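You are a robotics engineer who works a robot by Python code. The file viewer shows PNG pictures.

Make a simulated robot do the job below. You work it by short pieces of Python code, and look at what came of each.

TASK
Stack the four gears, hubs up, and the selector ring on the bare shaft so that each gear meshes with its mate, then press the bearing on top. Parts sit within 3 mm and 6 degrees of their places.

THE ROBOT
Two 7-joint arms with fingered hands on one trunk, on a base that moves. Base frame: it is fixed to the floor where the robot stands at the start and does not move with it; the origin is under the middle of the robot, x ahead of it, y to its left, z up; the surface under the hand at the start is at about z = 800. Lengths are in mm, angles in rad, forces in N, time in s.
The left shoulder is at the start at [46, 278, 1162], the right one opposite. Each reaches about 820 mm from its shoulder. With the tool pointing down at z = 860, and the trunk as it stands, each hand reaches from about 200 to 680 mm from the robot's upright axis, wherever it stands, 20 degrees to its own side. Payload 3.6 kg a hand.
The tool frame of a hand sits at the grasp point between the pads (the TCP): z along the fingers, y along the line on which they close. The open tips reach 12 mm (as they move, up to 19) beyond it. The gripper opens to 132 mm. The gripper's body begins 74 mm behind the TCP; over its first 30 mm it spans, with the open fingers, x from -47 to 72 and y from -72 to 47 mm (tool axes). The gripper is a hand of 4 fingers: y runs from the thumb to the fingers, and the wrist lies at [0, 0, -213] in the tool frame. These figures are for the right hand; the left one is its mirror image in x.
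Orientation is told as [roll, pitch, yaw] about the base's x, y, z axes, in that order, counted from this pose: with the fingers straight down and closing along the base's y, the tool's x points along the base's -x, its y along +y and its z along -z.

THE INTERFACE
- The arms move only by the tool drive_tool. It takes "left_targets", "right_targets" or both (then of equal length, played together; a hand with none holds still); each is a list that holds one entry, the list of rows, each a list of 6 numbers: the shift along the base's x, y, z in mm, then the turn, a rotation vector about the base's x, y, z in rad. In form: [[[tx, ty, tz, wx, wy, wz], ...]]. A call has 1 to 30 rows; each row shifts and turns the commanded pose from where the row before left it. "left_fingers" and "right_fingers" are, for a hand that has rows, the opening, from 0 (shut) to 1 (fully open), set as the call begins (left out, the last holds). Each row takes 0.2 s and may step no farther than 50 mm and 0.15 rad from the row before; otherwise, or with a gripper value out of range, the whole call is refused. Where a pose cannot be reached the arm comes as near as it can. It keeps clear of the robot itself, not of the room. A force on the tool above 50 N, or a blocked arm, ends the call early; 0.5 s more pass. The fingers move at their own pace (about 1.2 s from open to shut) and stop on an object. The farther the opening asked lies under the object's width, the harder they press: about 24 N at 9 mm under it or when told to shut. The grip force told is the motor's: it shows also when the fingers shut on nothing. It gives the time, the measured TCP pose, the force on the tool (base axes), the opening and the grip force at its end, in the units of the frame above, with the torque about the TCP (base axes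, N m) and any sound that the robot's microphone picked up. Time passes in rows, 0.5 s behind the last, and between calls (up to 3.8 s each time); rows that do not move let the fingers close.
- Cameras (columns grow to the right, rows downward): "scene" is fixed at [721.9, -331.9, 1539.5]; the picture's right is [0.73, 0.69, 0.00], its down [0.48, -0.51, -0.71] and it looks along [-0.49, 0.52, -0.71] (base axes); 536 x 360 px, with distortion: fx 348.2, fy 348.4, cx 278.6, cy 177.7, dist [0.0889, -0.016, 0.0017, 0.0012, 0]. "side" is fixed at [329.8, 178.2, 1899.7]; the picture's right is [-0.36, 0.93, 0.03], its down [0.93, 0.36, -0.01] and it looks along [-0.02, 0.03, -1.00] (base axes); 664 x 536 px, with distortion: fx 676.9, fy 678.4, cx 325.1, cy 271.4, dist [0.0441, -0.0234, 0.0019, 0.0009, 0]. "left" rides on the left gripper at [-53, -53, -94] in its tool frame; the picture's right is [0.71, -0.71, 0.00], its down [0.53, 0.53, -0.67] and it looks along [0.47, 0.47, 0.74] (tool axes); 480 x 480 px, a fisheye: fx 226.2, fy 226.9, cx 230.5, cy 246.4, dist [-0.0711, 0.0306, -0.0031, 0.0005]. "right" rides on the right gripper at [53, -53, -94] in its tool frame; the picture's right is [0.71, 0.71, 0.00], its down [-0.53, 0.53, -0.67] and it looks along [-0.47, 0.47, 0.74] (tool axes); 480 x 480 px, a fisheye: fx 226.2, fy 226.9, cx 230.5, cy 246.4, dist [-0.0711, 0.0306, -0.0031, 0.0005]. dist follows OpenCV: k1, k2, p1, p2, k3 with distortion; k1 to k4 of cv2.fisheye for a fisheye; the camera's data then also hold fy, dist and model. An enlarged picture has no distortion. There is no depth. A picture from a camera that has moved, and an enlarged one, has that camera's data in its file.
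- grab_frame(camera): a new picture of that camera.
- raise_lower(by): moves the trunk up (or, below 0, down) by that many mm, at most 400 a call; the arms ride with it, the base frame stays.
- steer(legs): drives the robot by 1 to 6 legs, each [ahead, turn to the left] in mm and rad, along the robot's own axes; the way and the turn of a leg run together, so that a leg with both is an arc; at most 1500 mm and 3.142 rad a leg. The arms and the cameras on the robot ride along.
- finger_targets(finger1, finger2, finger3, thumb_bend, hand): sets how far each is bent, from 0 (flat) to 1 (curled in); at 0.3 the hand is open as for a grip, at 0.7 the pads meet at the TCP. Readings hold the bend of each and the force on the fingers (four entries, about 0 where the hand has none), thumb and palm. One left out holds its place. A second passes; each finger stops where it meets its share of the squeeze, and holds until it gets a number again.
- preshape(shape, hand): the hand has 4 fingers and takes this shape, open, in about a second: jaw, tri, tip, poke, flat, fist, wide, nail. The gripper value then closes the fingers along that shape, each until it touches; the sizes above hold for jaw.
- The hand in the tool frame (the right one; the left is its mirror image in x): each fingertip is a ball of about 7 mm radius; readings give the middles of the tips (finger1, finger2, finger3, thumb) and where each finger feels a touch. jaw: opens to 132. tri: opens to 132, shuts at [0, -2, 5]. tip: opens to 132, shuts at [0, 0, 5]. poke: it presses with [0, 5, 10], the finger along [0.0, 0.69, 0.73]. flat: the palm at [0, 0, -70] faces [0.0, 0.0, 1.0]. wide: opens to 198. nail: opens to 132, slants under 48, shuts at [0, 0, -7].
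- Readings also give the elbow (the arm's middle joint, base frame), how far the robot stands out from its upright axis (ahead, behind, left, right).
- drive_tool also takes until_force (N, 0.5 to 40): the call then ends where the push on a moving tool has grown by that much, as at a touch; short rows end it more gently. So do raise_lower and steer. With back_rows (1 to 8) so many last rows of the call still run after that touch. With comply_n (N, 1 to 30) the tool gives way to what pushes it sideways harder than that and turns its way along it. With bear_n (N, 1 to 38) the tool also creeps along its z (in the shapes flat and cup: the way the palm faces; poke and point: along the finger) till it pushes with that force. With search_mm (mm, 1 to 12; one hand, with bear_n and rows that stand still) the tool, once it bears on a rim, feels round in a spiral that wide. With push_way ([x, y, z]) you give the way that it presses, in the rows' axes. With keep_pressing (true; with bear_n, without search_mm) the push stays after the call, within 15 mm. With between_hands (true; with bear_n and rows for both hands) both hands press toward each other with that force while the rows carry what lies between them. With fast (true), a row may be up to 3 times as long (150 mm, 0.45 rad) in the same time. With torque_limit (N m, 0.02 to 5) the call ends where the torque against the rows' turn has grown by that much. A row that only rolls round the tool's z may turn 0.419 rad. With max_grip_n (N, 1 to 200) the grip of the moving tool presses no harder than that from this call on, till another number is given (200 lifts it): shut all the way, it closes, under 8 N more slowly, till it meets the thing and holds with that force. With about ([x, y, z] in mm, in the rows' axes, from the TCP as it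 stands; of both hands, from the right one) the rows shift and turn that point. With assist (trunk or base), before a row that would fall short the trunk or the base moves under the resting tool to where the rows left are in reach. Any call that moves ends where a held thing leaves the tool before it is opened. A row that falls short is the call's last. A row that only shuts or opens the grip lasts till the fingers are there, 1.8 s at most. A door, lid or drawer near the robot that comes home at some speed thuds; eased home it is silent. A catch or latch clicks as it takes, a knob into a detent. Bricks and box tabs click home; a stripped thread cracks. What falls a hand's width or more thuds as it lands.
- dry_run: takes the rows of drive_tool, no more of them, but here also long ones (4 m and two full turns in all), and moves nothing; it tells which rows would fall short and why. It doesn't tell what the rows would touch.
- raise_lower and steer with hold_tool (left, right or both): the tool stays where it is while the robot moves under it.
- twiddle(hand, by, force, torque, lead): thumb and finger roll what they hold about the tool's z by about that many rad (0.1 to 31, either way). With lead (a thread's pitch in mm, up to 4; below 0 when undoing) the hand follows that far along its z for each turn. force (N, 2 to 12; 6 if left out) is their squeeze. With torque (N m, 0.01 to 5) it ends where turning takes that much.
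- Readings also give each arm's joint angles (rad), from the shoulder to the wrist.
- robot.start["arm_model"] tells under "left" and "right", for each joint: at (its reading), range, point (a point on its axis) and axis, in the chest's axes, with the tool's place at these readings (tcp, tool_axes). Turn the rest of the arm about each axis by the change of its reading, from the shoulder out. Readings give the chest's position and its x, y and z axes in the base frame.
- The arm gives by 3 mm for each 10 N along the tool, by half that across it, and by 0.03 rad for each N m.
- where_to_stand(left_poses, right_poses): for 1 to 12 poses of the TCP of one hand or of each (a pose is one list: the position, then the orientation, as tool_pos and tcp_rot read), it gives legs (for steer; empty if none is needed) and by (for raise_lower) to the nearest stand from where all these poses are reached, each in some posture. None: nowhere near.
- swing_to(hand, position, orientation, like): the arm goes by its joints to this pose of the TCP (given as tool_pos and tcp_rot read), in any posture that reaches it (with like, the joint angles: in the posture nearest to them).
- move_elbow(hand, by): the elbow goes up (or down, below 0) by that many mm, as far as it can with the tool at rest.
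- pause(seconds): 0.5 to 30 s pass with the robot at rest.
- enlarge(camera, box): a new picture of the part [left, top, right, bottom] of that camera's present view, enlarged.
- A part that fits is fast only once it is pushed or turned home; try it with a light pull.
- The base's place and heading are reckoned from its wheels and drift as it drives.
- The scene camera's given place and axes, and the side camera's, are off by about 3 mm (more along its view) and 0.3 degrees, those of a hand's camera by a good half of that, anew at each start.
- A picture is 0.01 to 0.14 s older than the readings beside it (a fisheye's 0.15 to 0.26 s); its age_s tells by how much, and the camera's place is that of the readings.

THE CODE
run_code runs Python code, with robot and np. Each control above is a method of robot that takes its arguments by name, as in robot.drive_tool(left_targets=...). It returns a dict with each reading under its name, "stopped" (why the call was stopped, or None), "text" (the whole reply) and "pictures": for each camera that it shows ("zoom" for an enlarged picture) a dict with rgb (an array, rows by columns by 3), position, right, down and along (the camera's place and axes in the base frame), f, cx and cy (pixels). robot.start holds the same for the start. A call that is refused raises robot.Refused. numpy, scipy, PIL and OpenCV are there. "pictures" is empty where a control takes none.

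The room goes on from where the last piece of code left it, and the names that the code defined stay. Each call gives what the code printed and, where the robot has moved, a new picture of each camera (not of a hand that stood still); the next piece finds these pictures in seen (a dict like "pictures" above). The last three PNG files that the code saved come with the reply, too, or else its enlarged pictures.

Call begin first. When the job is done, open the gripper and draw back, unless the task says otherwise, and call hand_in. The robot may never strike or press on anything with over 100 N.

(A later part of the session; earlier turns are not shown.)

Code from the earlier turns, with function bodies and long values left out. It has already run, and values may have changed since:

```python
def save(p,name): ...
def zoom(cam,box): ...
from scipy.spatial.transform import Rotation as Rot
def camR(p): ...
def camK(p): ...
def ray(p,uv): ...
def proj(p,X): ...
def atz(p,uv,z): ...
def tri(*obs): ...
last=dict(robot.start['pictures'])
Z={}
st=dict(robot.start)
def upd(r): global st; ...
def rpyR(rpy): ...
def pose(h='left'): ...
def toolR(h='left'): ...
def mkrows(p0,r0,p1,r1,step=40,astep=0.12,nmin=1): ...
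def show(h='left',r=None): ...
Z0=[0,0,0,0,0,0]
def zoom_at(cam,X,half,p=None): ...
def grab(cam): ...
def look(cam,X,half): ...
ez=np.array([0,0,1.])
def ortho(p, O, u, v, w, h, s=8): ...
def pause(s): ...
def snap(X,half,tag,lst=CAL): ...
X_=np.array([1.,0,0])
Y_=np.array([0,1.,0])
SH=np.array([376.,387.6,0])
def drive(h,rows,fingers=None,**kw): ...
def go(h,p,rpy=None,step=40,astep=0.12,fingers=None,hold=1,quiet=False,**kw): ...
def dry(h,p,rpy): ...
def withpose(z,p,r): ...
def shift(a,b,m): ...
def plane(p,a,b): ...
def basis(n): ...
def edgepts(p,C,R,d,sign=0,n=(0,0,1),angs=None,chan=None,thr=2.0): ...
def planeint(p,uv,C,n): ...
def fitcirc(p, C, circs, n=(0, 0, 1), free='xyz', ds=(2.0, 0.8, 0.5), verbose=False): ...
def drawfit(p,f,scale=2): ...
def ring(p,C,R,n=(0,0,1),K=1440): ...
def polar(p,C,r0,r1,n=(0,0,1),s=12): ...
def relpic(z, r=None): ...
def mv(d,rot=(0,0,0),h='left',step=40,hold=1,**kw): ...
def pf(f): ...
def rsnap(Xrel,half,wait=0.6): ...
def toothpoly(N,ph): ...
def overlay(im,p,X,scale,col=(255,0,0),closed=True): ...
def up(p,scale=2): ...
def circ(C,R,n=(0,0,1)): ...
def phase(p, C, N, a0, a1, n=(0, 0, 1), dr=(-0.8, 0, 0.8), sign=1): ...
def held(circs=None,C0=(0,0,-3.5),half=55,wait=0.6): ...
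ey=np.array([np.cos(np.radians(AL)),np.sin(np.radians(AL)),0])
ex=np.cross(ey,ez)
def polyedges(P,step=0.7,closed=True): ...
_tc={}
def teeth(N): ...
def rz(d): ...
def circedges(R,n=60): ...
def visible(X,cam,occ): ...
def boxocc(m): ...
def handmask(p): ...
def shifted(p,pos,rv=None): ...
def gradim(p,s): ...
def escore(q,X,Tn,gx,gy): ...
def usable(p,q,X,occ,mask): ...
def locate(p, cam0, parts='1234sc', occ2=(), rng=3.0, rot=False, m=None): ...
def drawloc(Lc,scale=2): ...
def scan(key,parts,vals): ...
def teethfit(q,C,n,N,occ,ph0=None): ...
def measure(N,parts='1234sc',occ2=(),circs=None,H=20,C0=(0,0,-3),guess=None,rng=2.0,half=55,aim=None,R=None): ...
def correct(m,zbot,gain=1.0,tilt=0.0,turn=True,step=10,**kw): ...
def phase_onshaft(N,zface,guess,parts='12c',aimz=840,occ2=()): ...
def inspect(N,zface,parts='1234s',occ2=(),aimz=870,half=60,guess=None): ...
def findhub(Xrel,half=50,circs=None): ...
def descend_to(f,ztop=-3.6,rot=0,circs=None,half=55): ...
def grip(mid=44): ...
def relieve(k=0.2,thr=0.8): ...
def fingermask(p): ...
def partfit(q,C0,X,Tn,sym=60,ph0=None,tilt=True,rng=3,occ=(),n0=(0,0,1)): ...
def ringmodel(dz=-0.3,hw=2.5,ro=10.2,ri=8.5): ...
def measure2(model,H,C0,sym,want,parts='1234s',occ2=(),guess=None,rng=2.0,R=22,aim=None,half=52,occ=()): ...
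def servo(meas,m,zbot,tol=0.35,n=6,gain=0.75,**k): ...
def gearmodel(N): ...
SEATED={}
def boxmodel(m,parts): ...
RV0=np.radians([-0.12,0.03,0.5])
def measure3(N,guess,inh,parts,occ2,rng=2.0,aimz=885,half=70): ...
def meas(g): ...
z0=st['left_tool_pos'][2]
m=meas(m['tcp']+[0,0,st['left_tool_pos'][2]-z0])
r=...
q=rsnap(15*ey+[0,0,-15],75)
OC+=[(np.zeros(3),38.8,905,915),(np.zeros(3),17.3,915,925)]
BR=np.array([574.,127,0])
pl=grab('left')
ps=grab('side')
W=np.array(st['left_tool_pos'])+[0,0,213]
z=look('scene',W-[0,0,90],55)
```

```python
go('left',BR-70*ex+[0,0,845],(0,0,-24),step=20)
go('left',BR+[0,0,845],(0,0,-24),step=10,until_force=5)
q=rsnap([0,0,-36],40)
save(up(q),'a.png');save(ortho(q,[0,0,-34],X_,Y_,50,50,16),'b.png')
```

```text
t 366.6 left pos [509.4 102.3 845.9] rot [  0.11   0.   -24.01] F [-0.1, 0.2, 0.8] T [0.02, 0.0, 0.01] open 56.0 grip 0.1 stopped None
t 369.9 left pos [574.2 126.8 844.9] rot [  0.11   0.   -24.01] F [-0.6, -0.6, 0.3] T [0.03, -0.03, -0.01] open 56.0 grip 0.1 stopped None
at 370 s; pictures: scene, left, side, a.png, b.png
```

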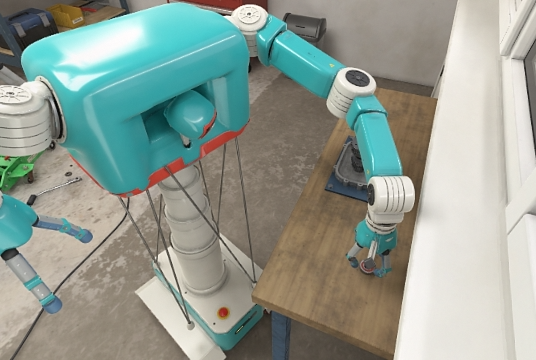

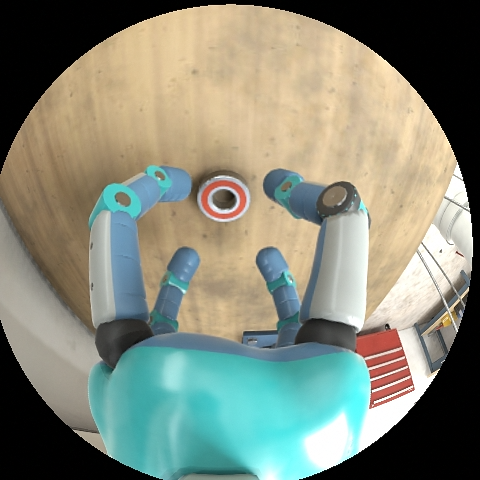

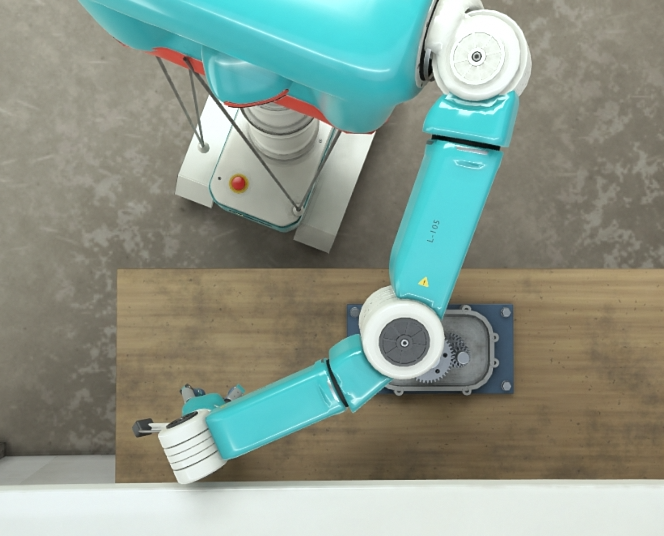

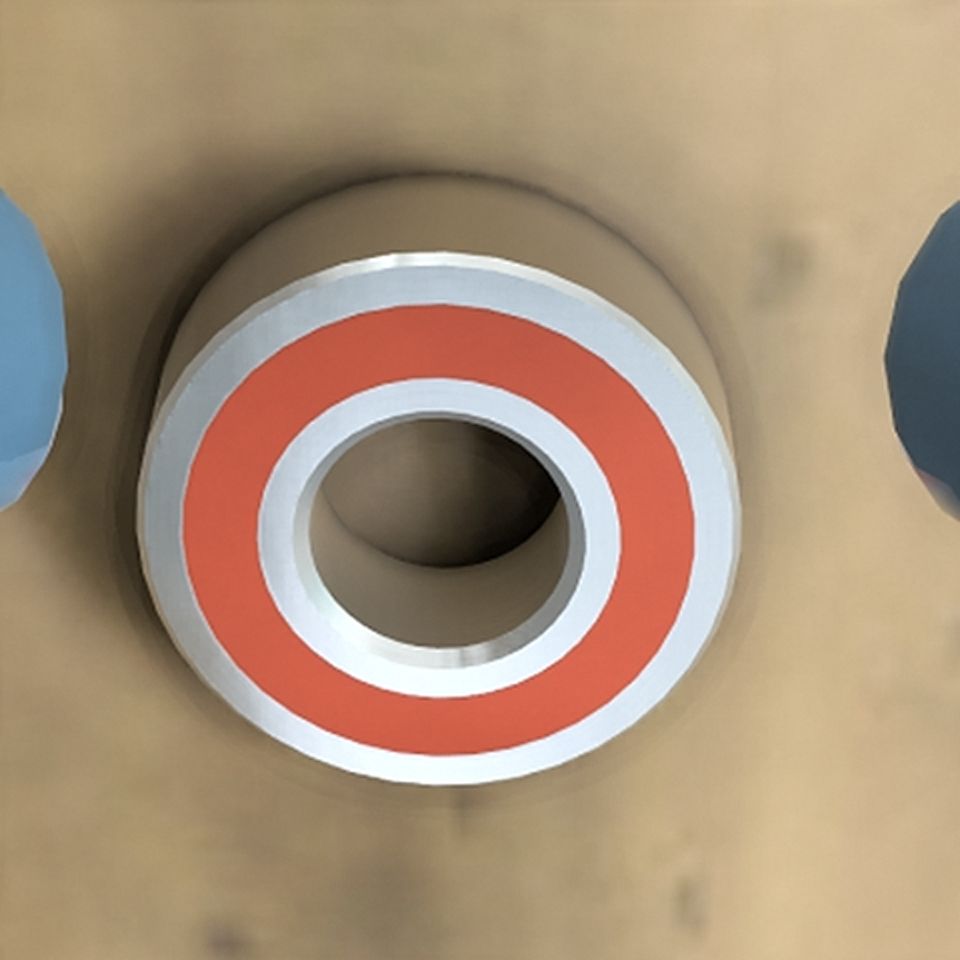

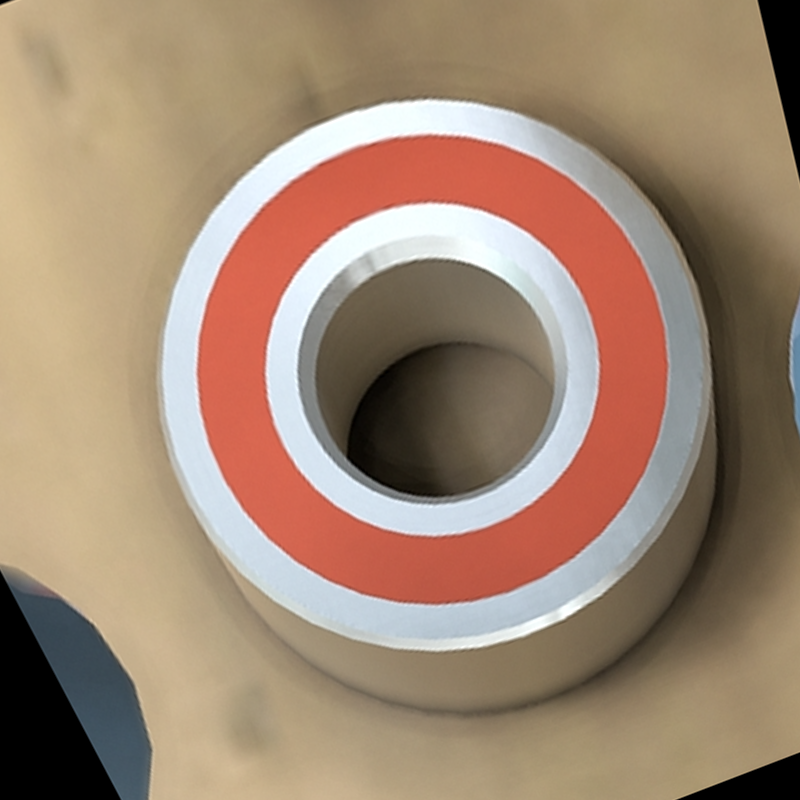

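```python
RED=(1,-1,0)
BRG=[dict(R=14.7,sign=-1,chan=RED,thr=4),dict(R=10.45,sign=1,chan=RED,thr=4)]
f=fitcirc(q,[2,1.9,-34.3],BRG,free='xyR');pf(f)
BRG[0]['R'],BRG[1]['R']=f['R']
mv(np.r_[f['C'][:2],-26],step=5,until_force=4)
q,f=findhub([0,0,-8],45,BRG)
r=mv(np.r_[f['C'][:2],-8],step=0.6,until_force=2.5)
q,f=findhub([0,0,-2.5],45,BRG);print(st['left_mean force'],st['left_finger forces'])
save(drawfit(q,f,2),'a.png')
```

```text
{'C': array([  1.972,   2.057, -34.3  ]), 'n': array([0., 0., 1.]), 'R': array([14.72 , 10.448]), 'pts': '', 'inl': np.float64(1.0), 'npts': np.int64(180), 'med': np.float64(0.007)}
t 372.2 left pos [575.4 128.6 818.2] rot [  0.11   0.   -24.01] F [0.0, -0.6, -0.6] T [-0.03, 0.01, 0.05] open 56.0 grip 0.1 stopped None
hub rel [ 0.41  0.53 -8.13] inl 1.00 180 abs [575.8 129.2 810.1]
t 376.1 left pos [575.6 128.2 811.8] rot [  0.11  -0.11 -24.01] F [0.4, -0.4, 2.4] T [0.0, -0.01, -0.02] open 56.0 grip 0.0 stopped stopped in row 14 (left hand): the force on the tool changed by as much as was asked; the commanded pose now lies on the row's line, as far along as the tool got
hub rel [ 0.42  1.11 -2.86] inl 1.00 180 abs [576.  129.3 808.8]
[0.37, -0.2, 2.36] [1.8, 0.1, 0.7, 0.0, 0.1, 0.0]
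at 377 s; pictures: scene, left, side, a.png
```

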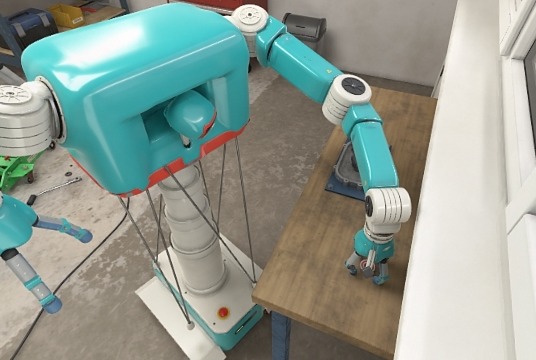

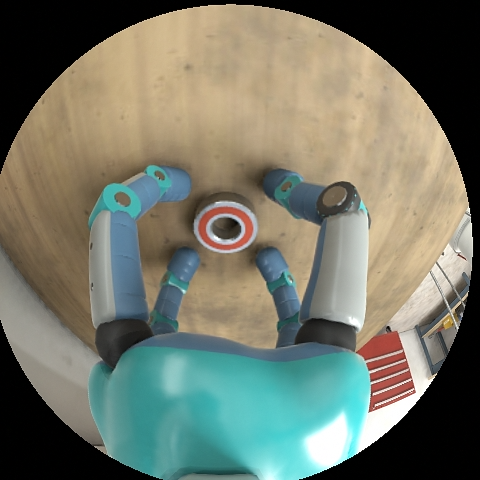

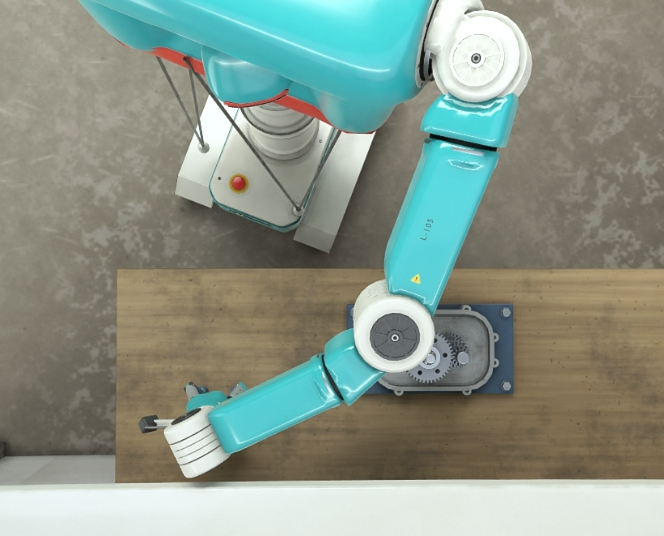

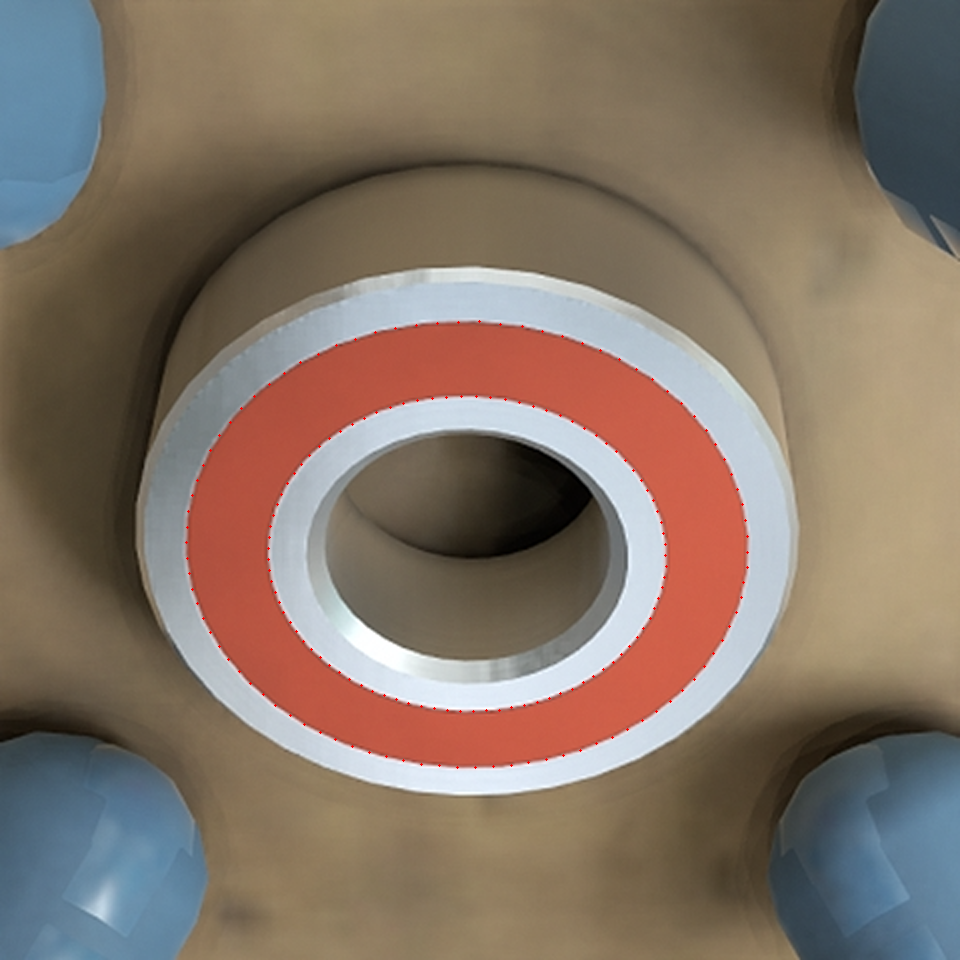

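```python
BRG[0]['R'],BRG[1]['R']=14.68,10.42
mv([0.3,0.5,1.0])
grip(44)
mv([0,0,24],step=8)
q,f,f2=held(BRG,half=45);print(st['left_mean force'],st['left_finger forces'])
save(drawfit(q,f2,2),'a.png')
```

```text
t 377.3 left pos [575.8 128.8 813.1] rot [  0.11   0.   -24.01] F [0.8, 0.4, 0.6] T [0.0, 0.01, -0.03] open 56.4 grip 0.0 stopped None
[0.6, 0.0, 0.3, 0.1, 0.0, 0.0] [0.09, 0.16, 0.43]
t 381.1 left pos [576.  128.6 813. ] rot [  0.11   0.   -24.01] F [0.1, -0.1, -0.3] T [0.01, -0.07, -0.01] open 29.0 grip 23.6 stopped None
[21.9, 22.1, 21.5, 0.0, 23.9, 0.0] [[-16.9, 0.4, 5.0], [-0.5, 17.7, 4.5], [17.1, 0.0, 5.5], [0.7, -16.4, 4.6]] [0.12, -0.09, 0.54]
t 382.4 left pos [574.9 129.5 837.7] rot [  0.11   0.   -24.01] F [-0.2, 0.1, -0.4] T [0.0, 0.02, 0.0] open 29.0 grip 23.8 stopped None
held C [-0.542  1.633 -1.794] inl 1.00 | free n: C [-0.551  1.673 -1.847] n [0.006 0.001 1.   ] | in tool [1.182 1.306 1.846] tool z [ 0. -0. -1.]
[0.06, 0.41, -0.4] [21.9, 22.1, 21.5, 0.0, 24.1, 0.0]
at 383 s; pictures: scene, left, side, a.png
```

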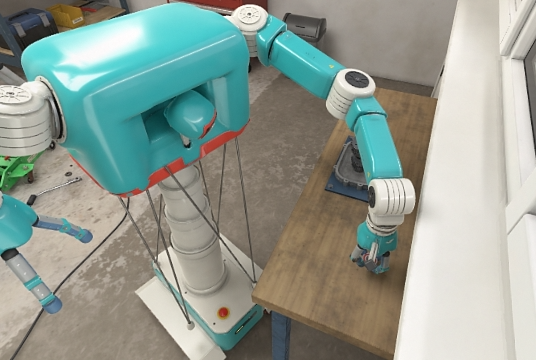

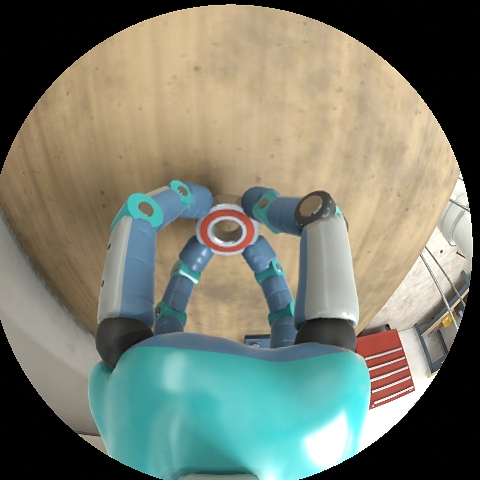

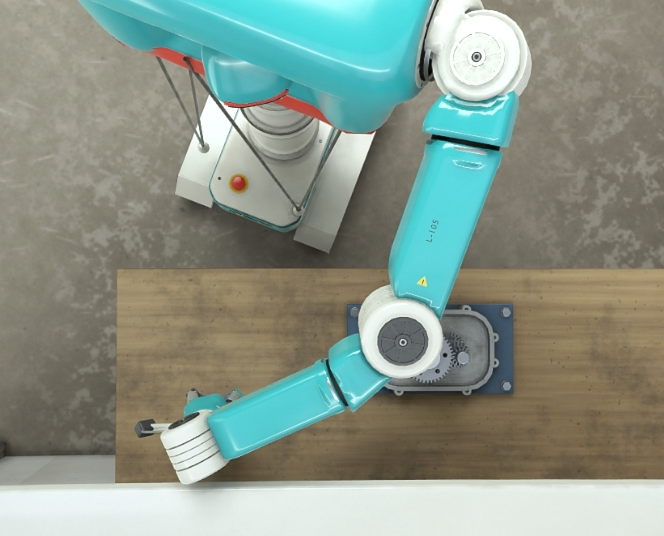

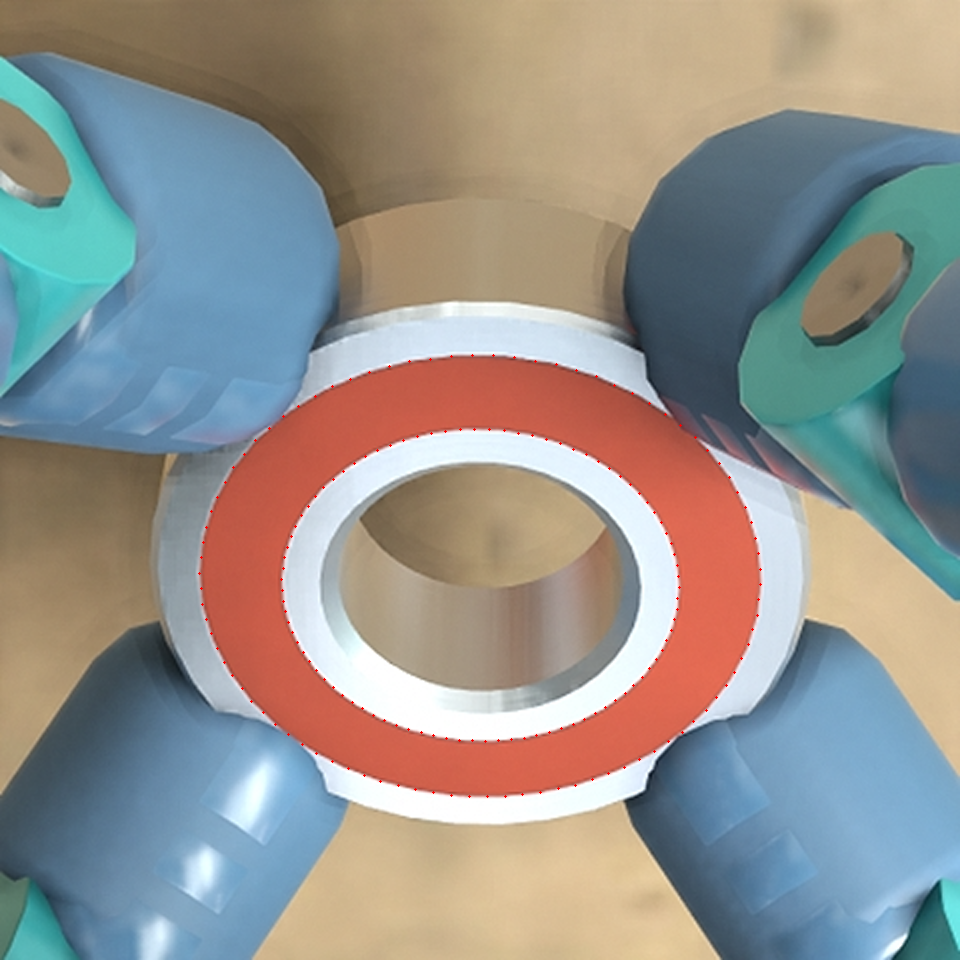

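```python
go('left',BR-80*ex+[0,0,845],(0,0,-24),step=15)
go('left',BR-80*ex+[0,0,1000],(0,0,-24),step=30)
go('left',[440,250,1000],(0,0,20),step=30)
go('left',SH+[0,0,1005],(0,0,66),step=30)
pause(0.6);p=relpic(grab('left'));guess=np.array(st['left_tool_pos'])-SH
q2=relpic(zoom_at('left',np.r_[14*ey[:2],905]-guess,58,p=p))
def teeth2(N,sh=0.2):
    x,t=teeth(N);nrm=np.c_[t[:,1],-t[:,0],0*t[:,0]];return x-sh*nrm,t
# fit the top gear alone first (camera-relative), then the whole model
x,t=teeth2(42)
f4=partfit(q2,[0,0,915]-guess,x,t,sym=360/42,rng=3,ph0=3.8,tilt=False);print(f4['C']+guess,f4['ph'],f4['score'])
q2r=shifted(q2,q2['position'],RV0);d0=Rot.from_rotvec(RV0)
cam0=np.array([0,0,915])+d0.apply(q2['position']-f4['C']);print(cam0)
L0=locate(q2r,cam0,parts='1234st',occ2=OC,rng=0.8,rot=False);print(L0['cam'],L0['score'])
im=drawloc(L0,2);overlay(im,L0['q'],toothpoly(42,f4['ph']+0.5)+[0,0,915],2,(0,255,0))
save(np.hstack([drawfit(q2,f4,2),im]),'a.png')
```

```text
t 384.8 left pos [497.9  98.7 844.1] rot [ -0.29   0.23 -23.95] F [0.1, -0.3, -1.2] T [0.0, -0.02, -0.02] open 29.2 grip 23.9 stopped None
t 386.7 left pos [ 498.5   98.2 1001.7] rot [ -0.29   0.11 -23.95] F [0.4, -1.6, -0.8] T [0.02, 0.0, 0.0] open 29.3 grip 24.3 stopped None
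t 388.8 left pos [438.9 250.3 998.9] rot [-0.23  0.   20.11] F [-0.9, 0.0, -1.4] T [0.0, 0.02, -0.01] open 29.3 grip 24.1 stopped None
t 390.9 left pos [ 374.5  388.3 1007.3] rot [-0.17  0.11 65.78] F [-1.5, -0.1, -0.3] T [0.0, 0.01, 0.0] open 29.2 grip 23.3 stopped None
[ -1.258   0.374 914.847] 4.002926955885463 0.4054517469216639
[  68.164   25.795 1099.894]
[  68.4     25.604 1100.496] 0.29632419308846325
at 391 s; pictures: scene, left, side, a.png
```

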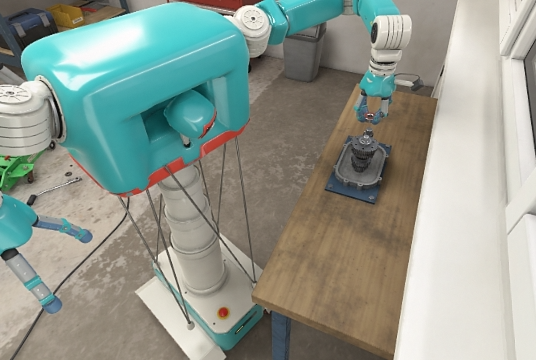

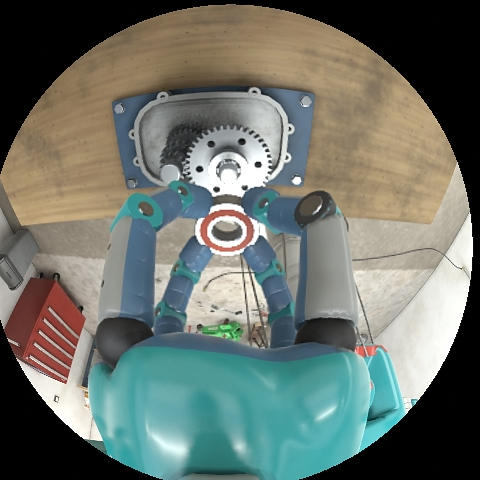

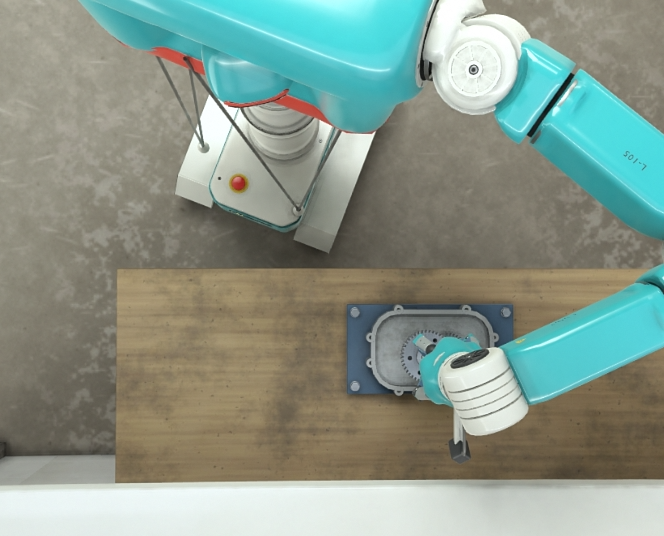

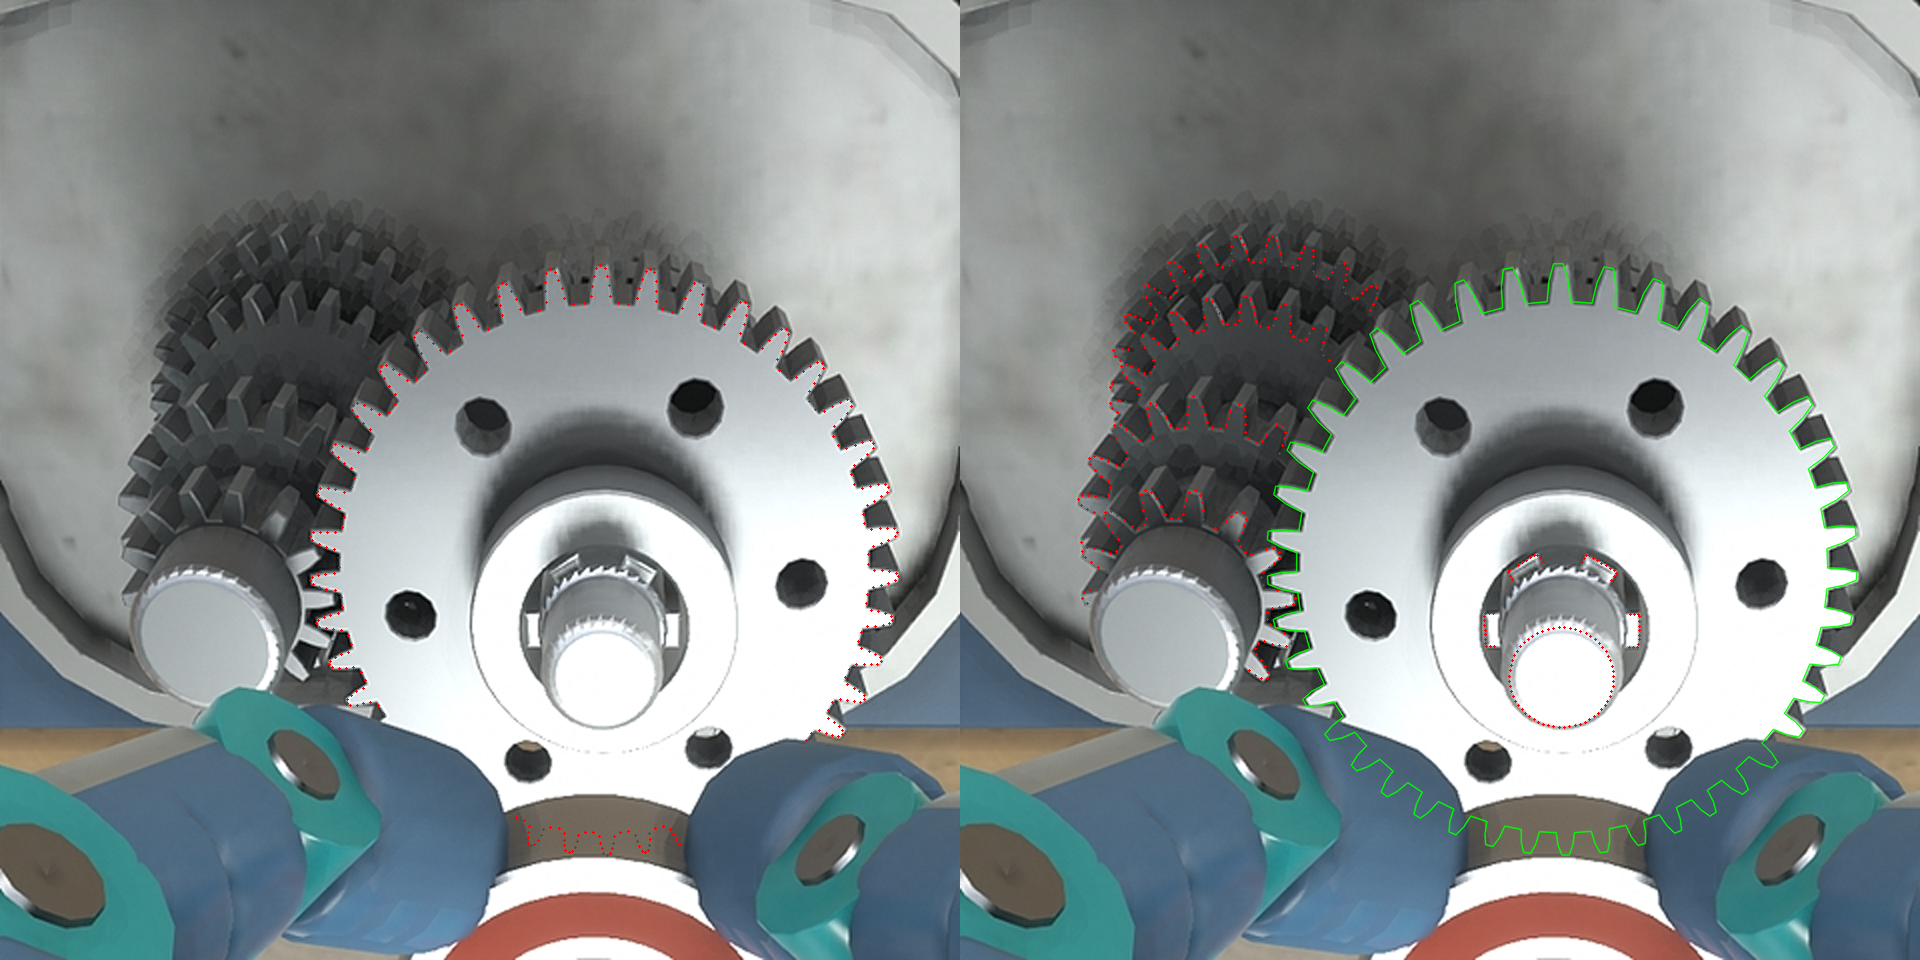

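```python
f4b=partfit(L0['q'],[0,0,915],x,t,sym=360/42,rng=0.4,ph0=4.5,tilt=False);print(f4b['C'],f4b['ph'])
C4=planeint(L0['q'],proj(L0['q'],f4b['C']),[0,0,915],ez)[0];print(C4)
_tc[42]=teeth2(42)
SEATED['h']=(42,C4,f4b['ph'])
OCB=[o for o in OC]
def measb(guess,rng=2.0,C0=None):
    q=rsnap([0,0,-5],45);C0=q['Rt']@np.array([1.18,1.3,1.85]) if C0 is None else C0
    f=fitcirc(q,C0,BRG,free='xy',ds=(2,));f=fitcirc(q,f['C'],BRG,free='xyzn',ds=(1.5,0.8,0.5))
    tcp=np.array(guess,float)
    q2=relpic(zoom_at('left',np.r_[14*ey[:2],895]-tcp,66,p=relpic(last['left'])))
    Cb=tcp+f['C'];d0=Rot.from_rotvec(RV0);q2r=shifted(q2,q2['position'],RV0)
    o=OCB+[(Cb,18.5,Cb[2]-11,Cb[2])]
    L0=locate(q2r,tcp+d0.apply(q2['position']),parts='1234h',occ2=o,rng=rng,rot=False)
    Lc=locate(q2r,L0['cam'],parts='1234h',occ2=o,rng=0,rot=True)
    dr=Rot.from_rotvec(Lc['rv'])*d0
    top=Lc['cam']+dr.apply(f['C']-q['position']);n=dr.apply(f['n']);bot=top-11*n
    top0=L0['cam']+d0.apply(f['C']-q['position'])
    print('top',top.round(2),'(fixed rot',top0.round(2),') bot',bot.round(2),'tilt',np.degrees(n[:2]).round(2),'inhand',f['C'].round(2),'loc %.3f'%Lc['score'],np.degrees(dr.as_rotvec()).round(2))
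    save(np.hstack([drawfit(q,f,2),drawloc(Lc,2)]),'a.png')
    return dict(top=top,bot=bot,n=n,tcp=Lc['cam']+dr.apply(-q['position']),Lc=Lc,q=q,f=f)
m=measb(L0['cam']-d0.apply(q2['position']))
g=correct(m,946,tilt=0.8)
m=measb(g)
BIAS=np.zeros(3)
m=servo(measb,m,941,tol=0.25,n=6,gain=0.7,until_force=4)
```

```text
[  0.235  -0.197 915.576] 4.481572232728221
[  0.017  -0.29  915.   ]
top [  -1.7    -0.65 1005.83] (fixed rot [  -1.72   -0.41 1005.98] ) bot [ -1.62  -0.7  994.83] tilt [-0.41  0.24] inhand [-1.6  -0.56 -1.78] loc 0.383 [0.02 0.07 0.43]
t 393.8 left pos [376.2 387.7 955.9] rot [-0.06  0.   65.78] F [-0.1, -0.1, 0.0] T [-0.01, 0.0, -0.01] open 29.3 grip 24.0 stopped None
top [  0.71   0.36 955.1 ] (fixed rot [  0.38   0.26 954.86] ) bot [  0.71   0.28 944.1 ] tilt [0.   0.43] inhand [-1.57 -0.53 -1.73] loc 0.303 [-0.22  0.25  0.54]
top [  1.61   0.64 952.92] (fixed rot [  1.56   0.68 953.05] ) bot [  1.54   0.67 941.92] tilt [ 0.38 -0.15] inhand [-1.53 -0.47 -1.77] loc 0.297 [-0.13  0.24  0.47]
   F [0.0, 0.12, -0.75] None
top [  0.76   0.78 952.05] (fixed rot [  0.68   0.74 952.1 ] ) bot [  0.68   0.81 941.05] tilt [ 0.39 -0.13] inhand [-1.53 -0.48 -1.78] loc 0.297 [-0.14  0.22  0.38]
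   F [-0.06, 0.08, -0.36] None
top [ -0.06  -0.61 952.23] (fixed rot [ -0.15  -0.6  952.36] ) bot [ -0.14  -0.58 941.23] tilt [ 0.41 -0.15] inhand [-1.55 -0.49 -1.81] loc 0.303 [-0.13  0.34  0.38]
   F [0.0, 0.02, -0.5] None
top [ -0.16   0.12 952.47] (fixed rot [ -0.07   0.29 952.7 ] ) bot [ -0.22   0.19 941.47] tilt [ 0.34 -0.38] inhand [-1.43 -0.52 -1.74] loc 0.296 [ 0.03 -0.05  0.58]
   F [0.06, 0.05, -0.26] None
top [ -0.34  -0.5  951.46] (fixed rot [ -0.33  -0.38 951.69] ) bot [ -0.42  -0.44 940.46] tilt [ 0.41 -0.31] inhand [-1.42 -0.45 -1.76] loc 0.295 [0.   0.12 0.52]
   F [-0.43, 0.4, -0.68] None
top [ -0.34   0.34 951.71] (fixed rot [ -0.39   0.39 951.8 ] ) bot [ -0.4    0.44 940.72] tilt [ 0.35 -0.48] inhand [-1.42 -0.46 -1.75] loc 0.296 [-0.09  0.1   0.54]
   F [0.19, -0.11, -0.72] None
at 404 s; pictures: scene, left, side, a.png
```

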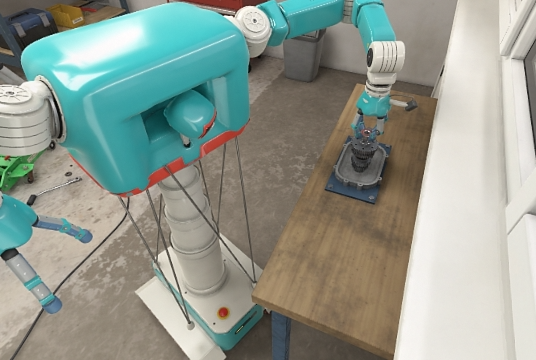

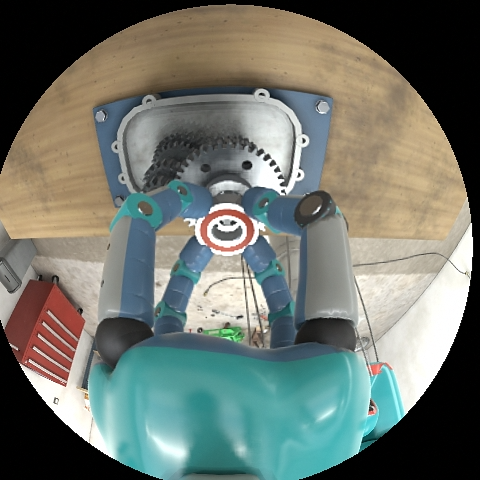

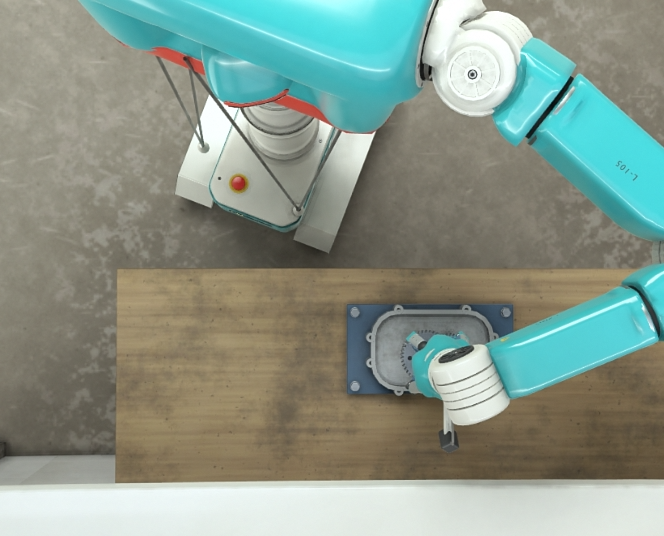

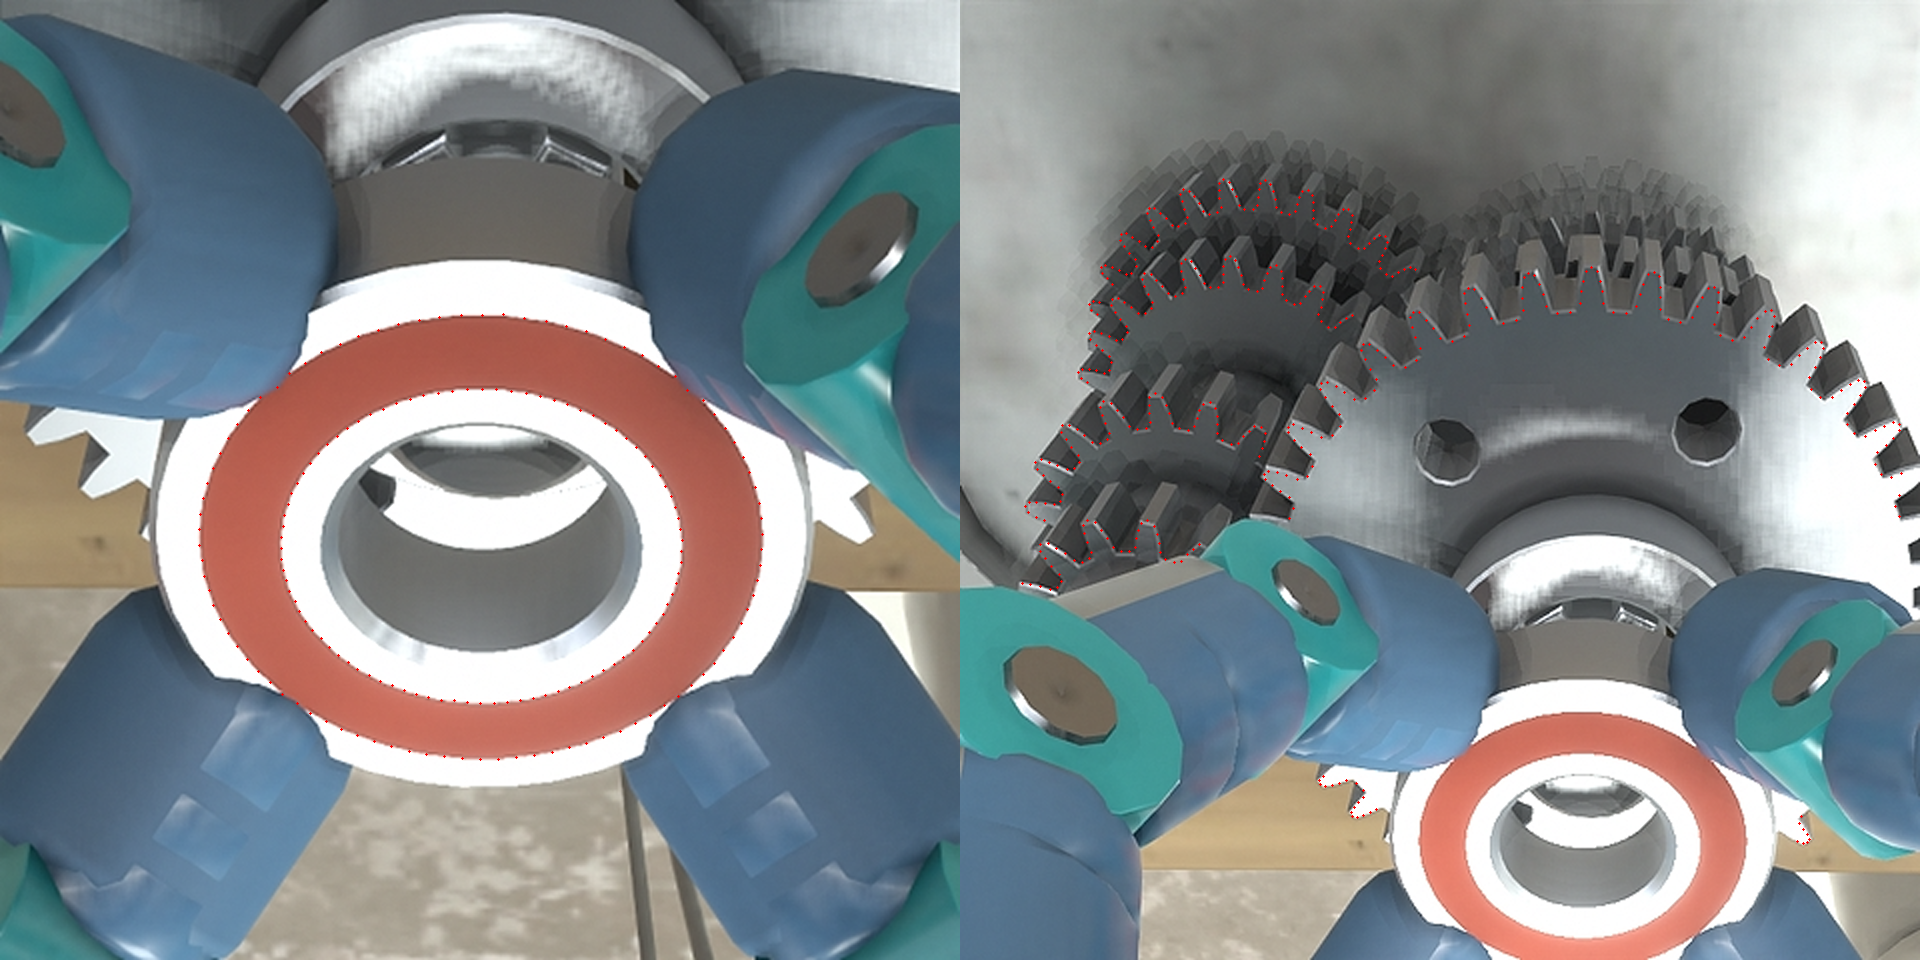

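```python
z0=st['left_tool_pos'][2]
r=drive('left',[[0.1,-0.1,-0.5,0,0,0]]*2+[[0,0,-0.6,0,0,0]]*24,until_force=6);show();print([l for l in r['text'].split('\n') if 'sound' in l.lower() or 'click' in l])
m=measb(m['tcp']+[0,0,st['left_tool_pos'][2]-z0]);print(st['left_mean force'],st['left_ft_torque'],st['left_finger forces'])
```

```text
t 409.3 left pos [376.1 388.8 938.4] rot [ 0.46 -0.17 65.83] F [0.4, 0.0, 1.2] T [0.02, 0.01, -0.03] open 29.4 grip 24.2 stopped None
[]
top [  0.67   0.21 937.25] (fixed rot [  0.59   0.24 937.33] ) bot [  0.58   0.27 926.25] tilt [ 0.52 -0.29] inhand [-1.37 -0.4  -1.66] loc 0.280 [-0.08  0.2   0.47]
[0.23, -0.07, 0.3] [-0.02, -0.04, 0.01] [21.5, 23.8, 22.4, 0.0, 23.0, 0.0]
at 410 s; pictures: scene, left, side, a.png
```

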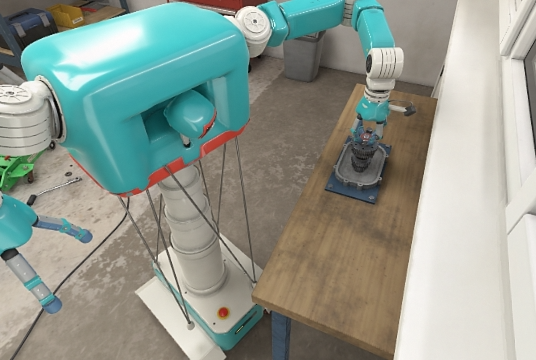

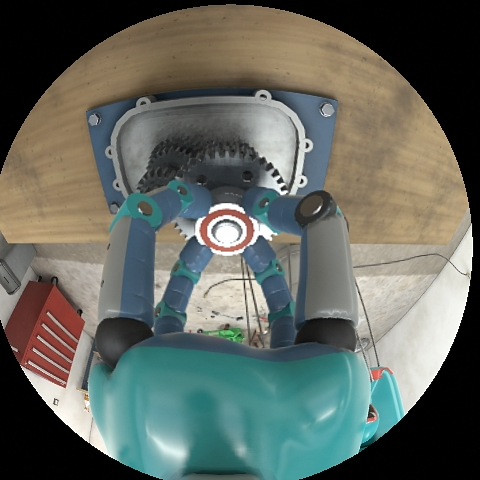

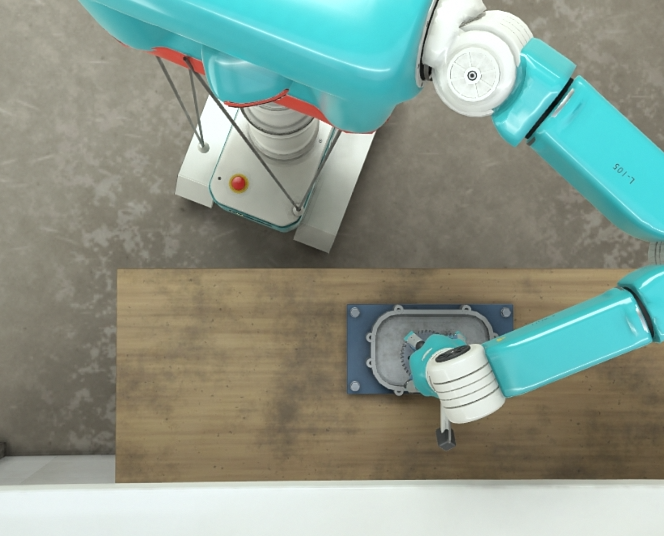

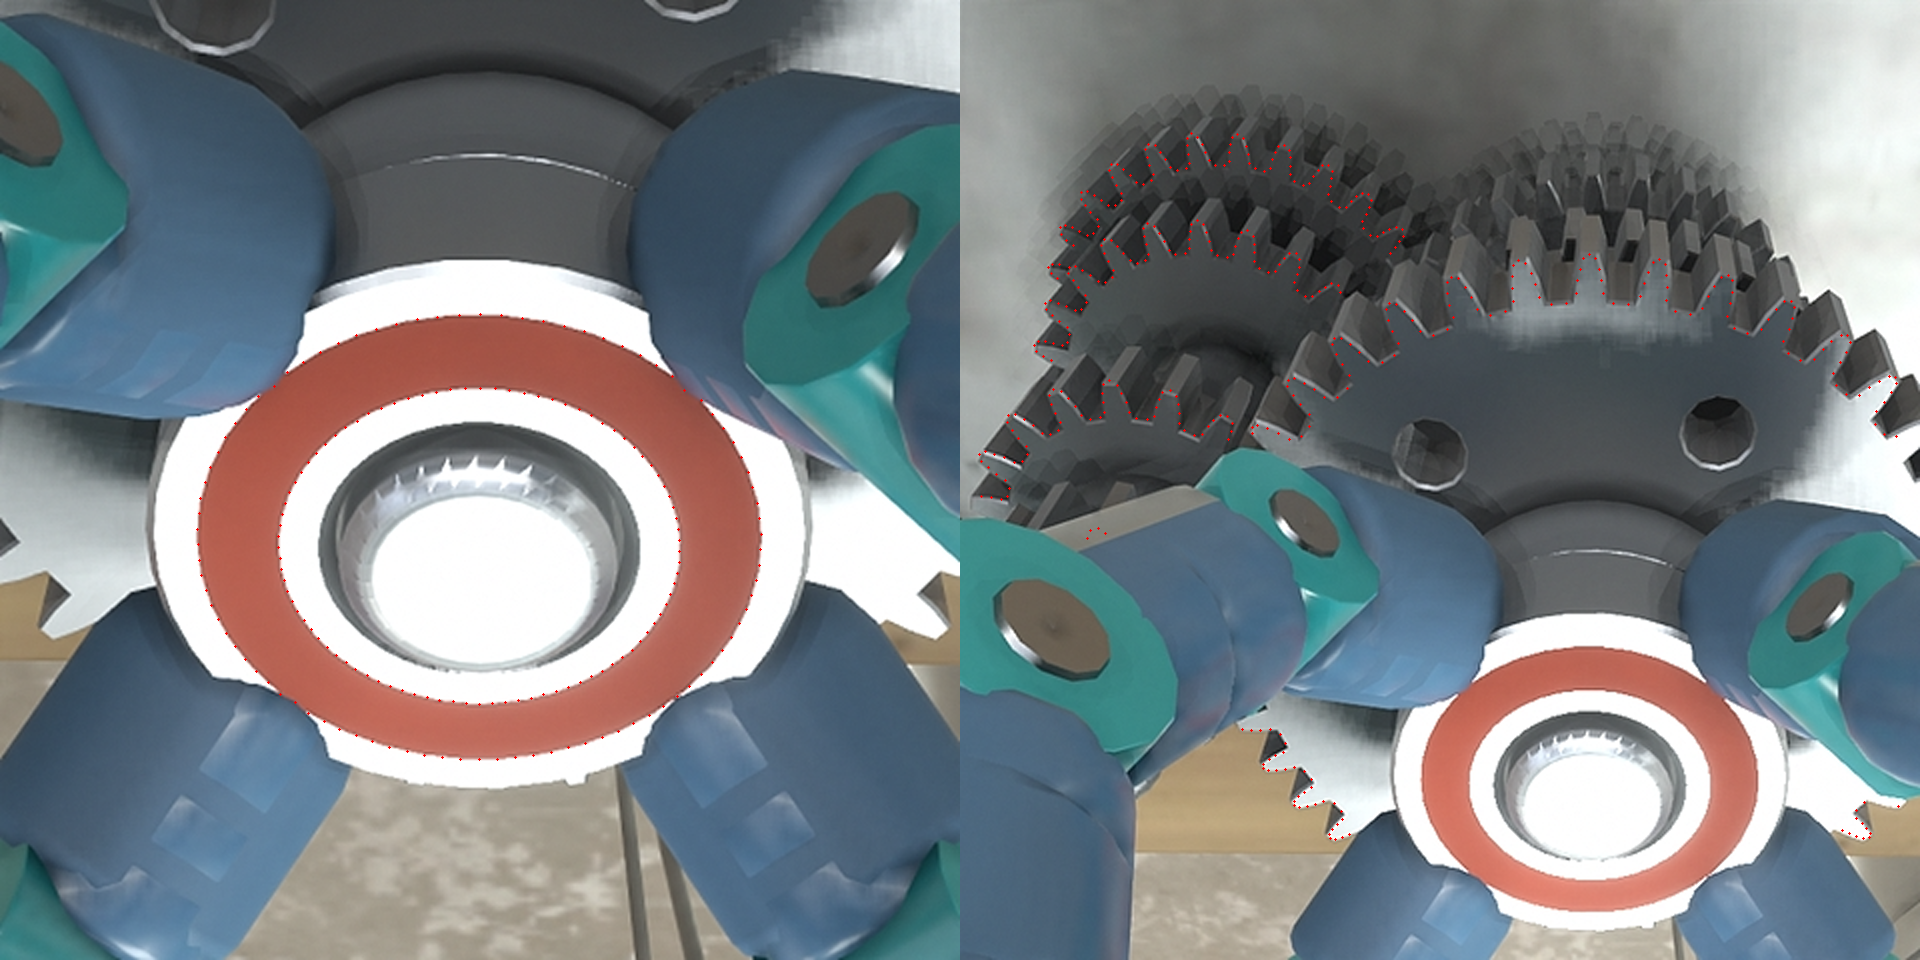

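```python
def sounds(r): return [l for l in r['text'].split('\n') if any(w in l.lower() for w in('sound','click','heard','thud','microphone'))]
for F in(10,15):
    r=drive('left',[[0,0,-0.5,0,0,0]]*24,until_force=F);show();print(sounds(r))
    m=measb(m['tcp']+[0,0,-0.5]);print(st['left_mean force'],st['left_finger forces'])
```

```text
t 412.7 left pos [375.9 388.6 938.2] rot [ 0.11 -0.34 65.78] F [-1.4, 1.3, 2.9] T [0.0, 0.0, 0.03] open 30.1 grip 23.9 stopped stopped in row 11 (left hand): the force on the tool changed by as much as was asked; the commanded pose now lies on the row's line, as far along as the tool got
['heard: snap']
top [  0.48   0.1  937.37] (fixed rot [  0.52   0.18 937.59] ) bot [  0.46   0.09 926.37] tilt [0.11 0.03] inhand [-1.31 -0.32 -1.4 ] loc 0.283 [-0.02  0.16  0.41]
[1.08, 0.44, 2.16] [22.1, 23.6, 23.0, 0.1, 24.2, 0.1]
t 416.9 left pos [375.8 388.7 938. ] rot [ 0.11  0.06 65.72] F [-0.9, 0.9, 4.4] T [-0.02, -0.01, -0.02] open 29.9 grip 24.0 stopped stopped in row 16 (left hand): the force on the tool changed by as much as was asked; the commanded pose now lies on the row's line, as far along as the tool got
[]
top [  0.5    0.12 937.48] (fixed rot [  0.38   0.16 937.51] ) bot [  0.48   0.11 926.48] tilt [0.11 0.03] inhand [-1.25 -0.34 -1.17] loc 0.279 [-0.04  0.2   0.48]
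[1.47, 0.8, 4.53] [22.6, 23.7, 22.7, 0.1, 24.0, 0.0]
at 418 s; pictures: scene, side, a.png
```

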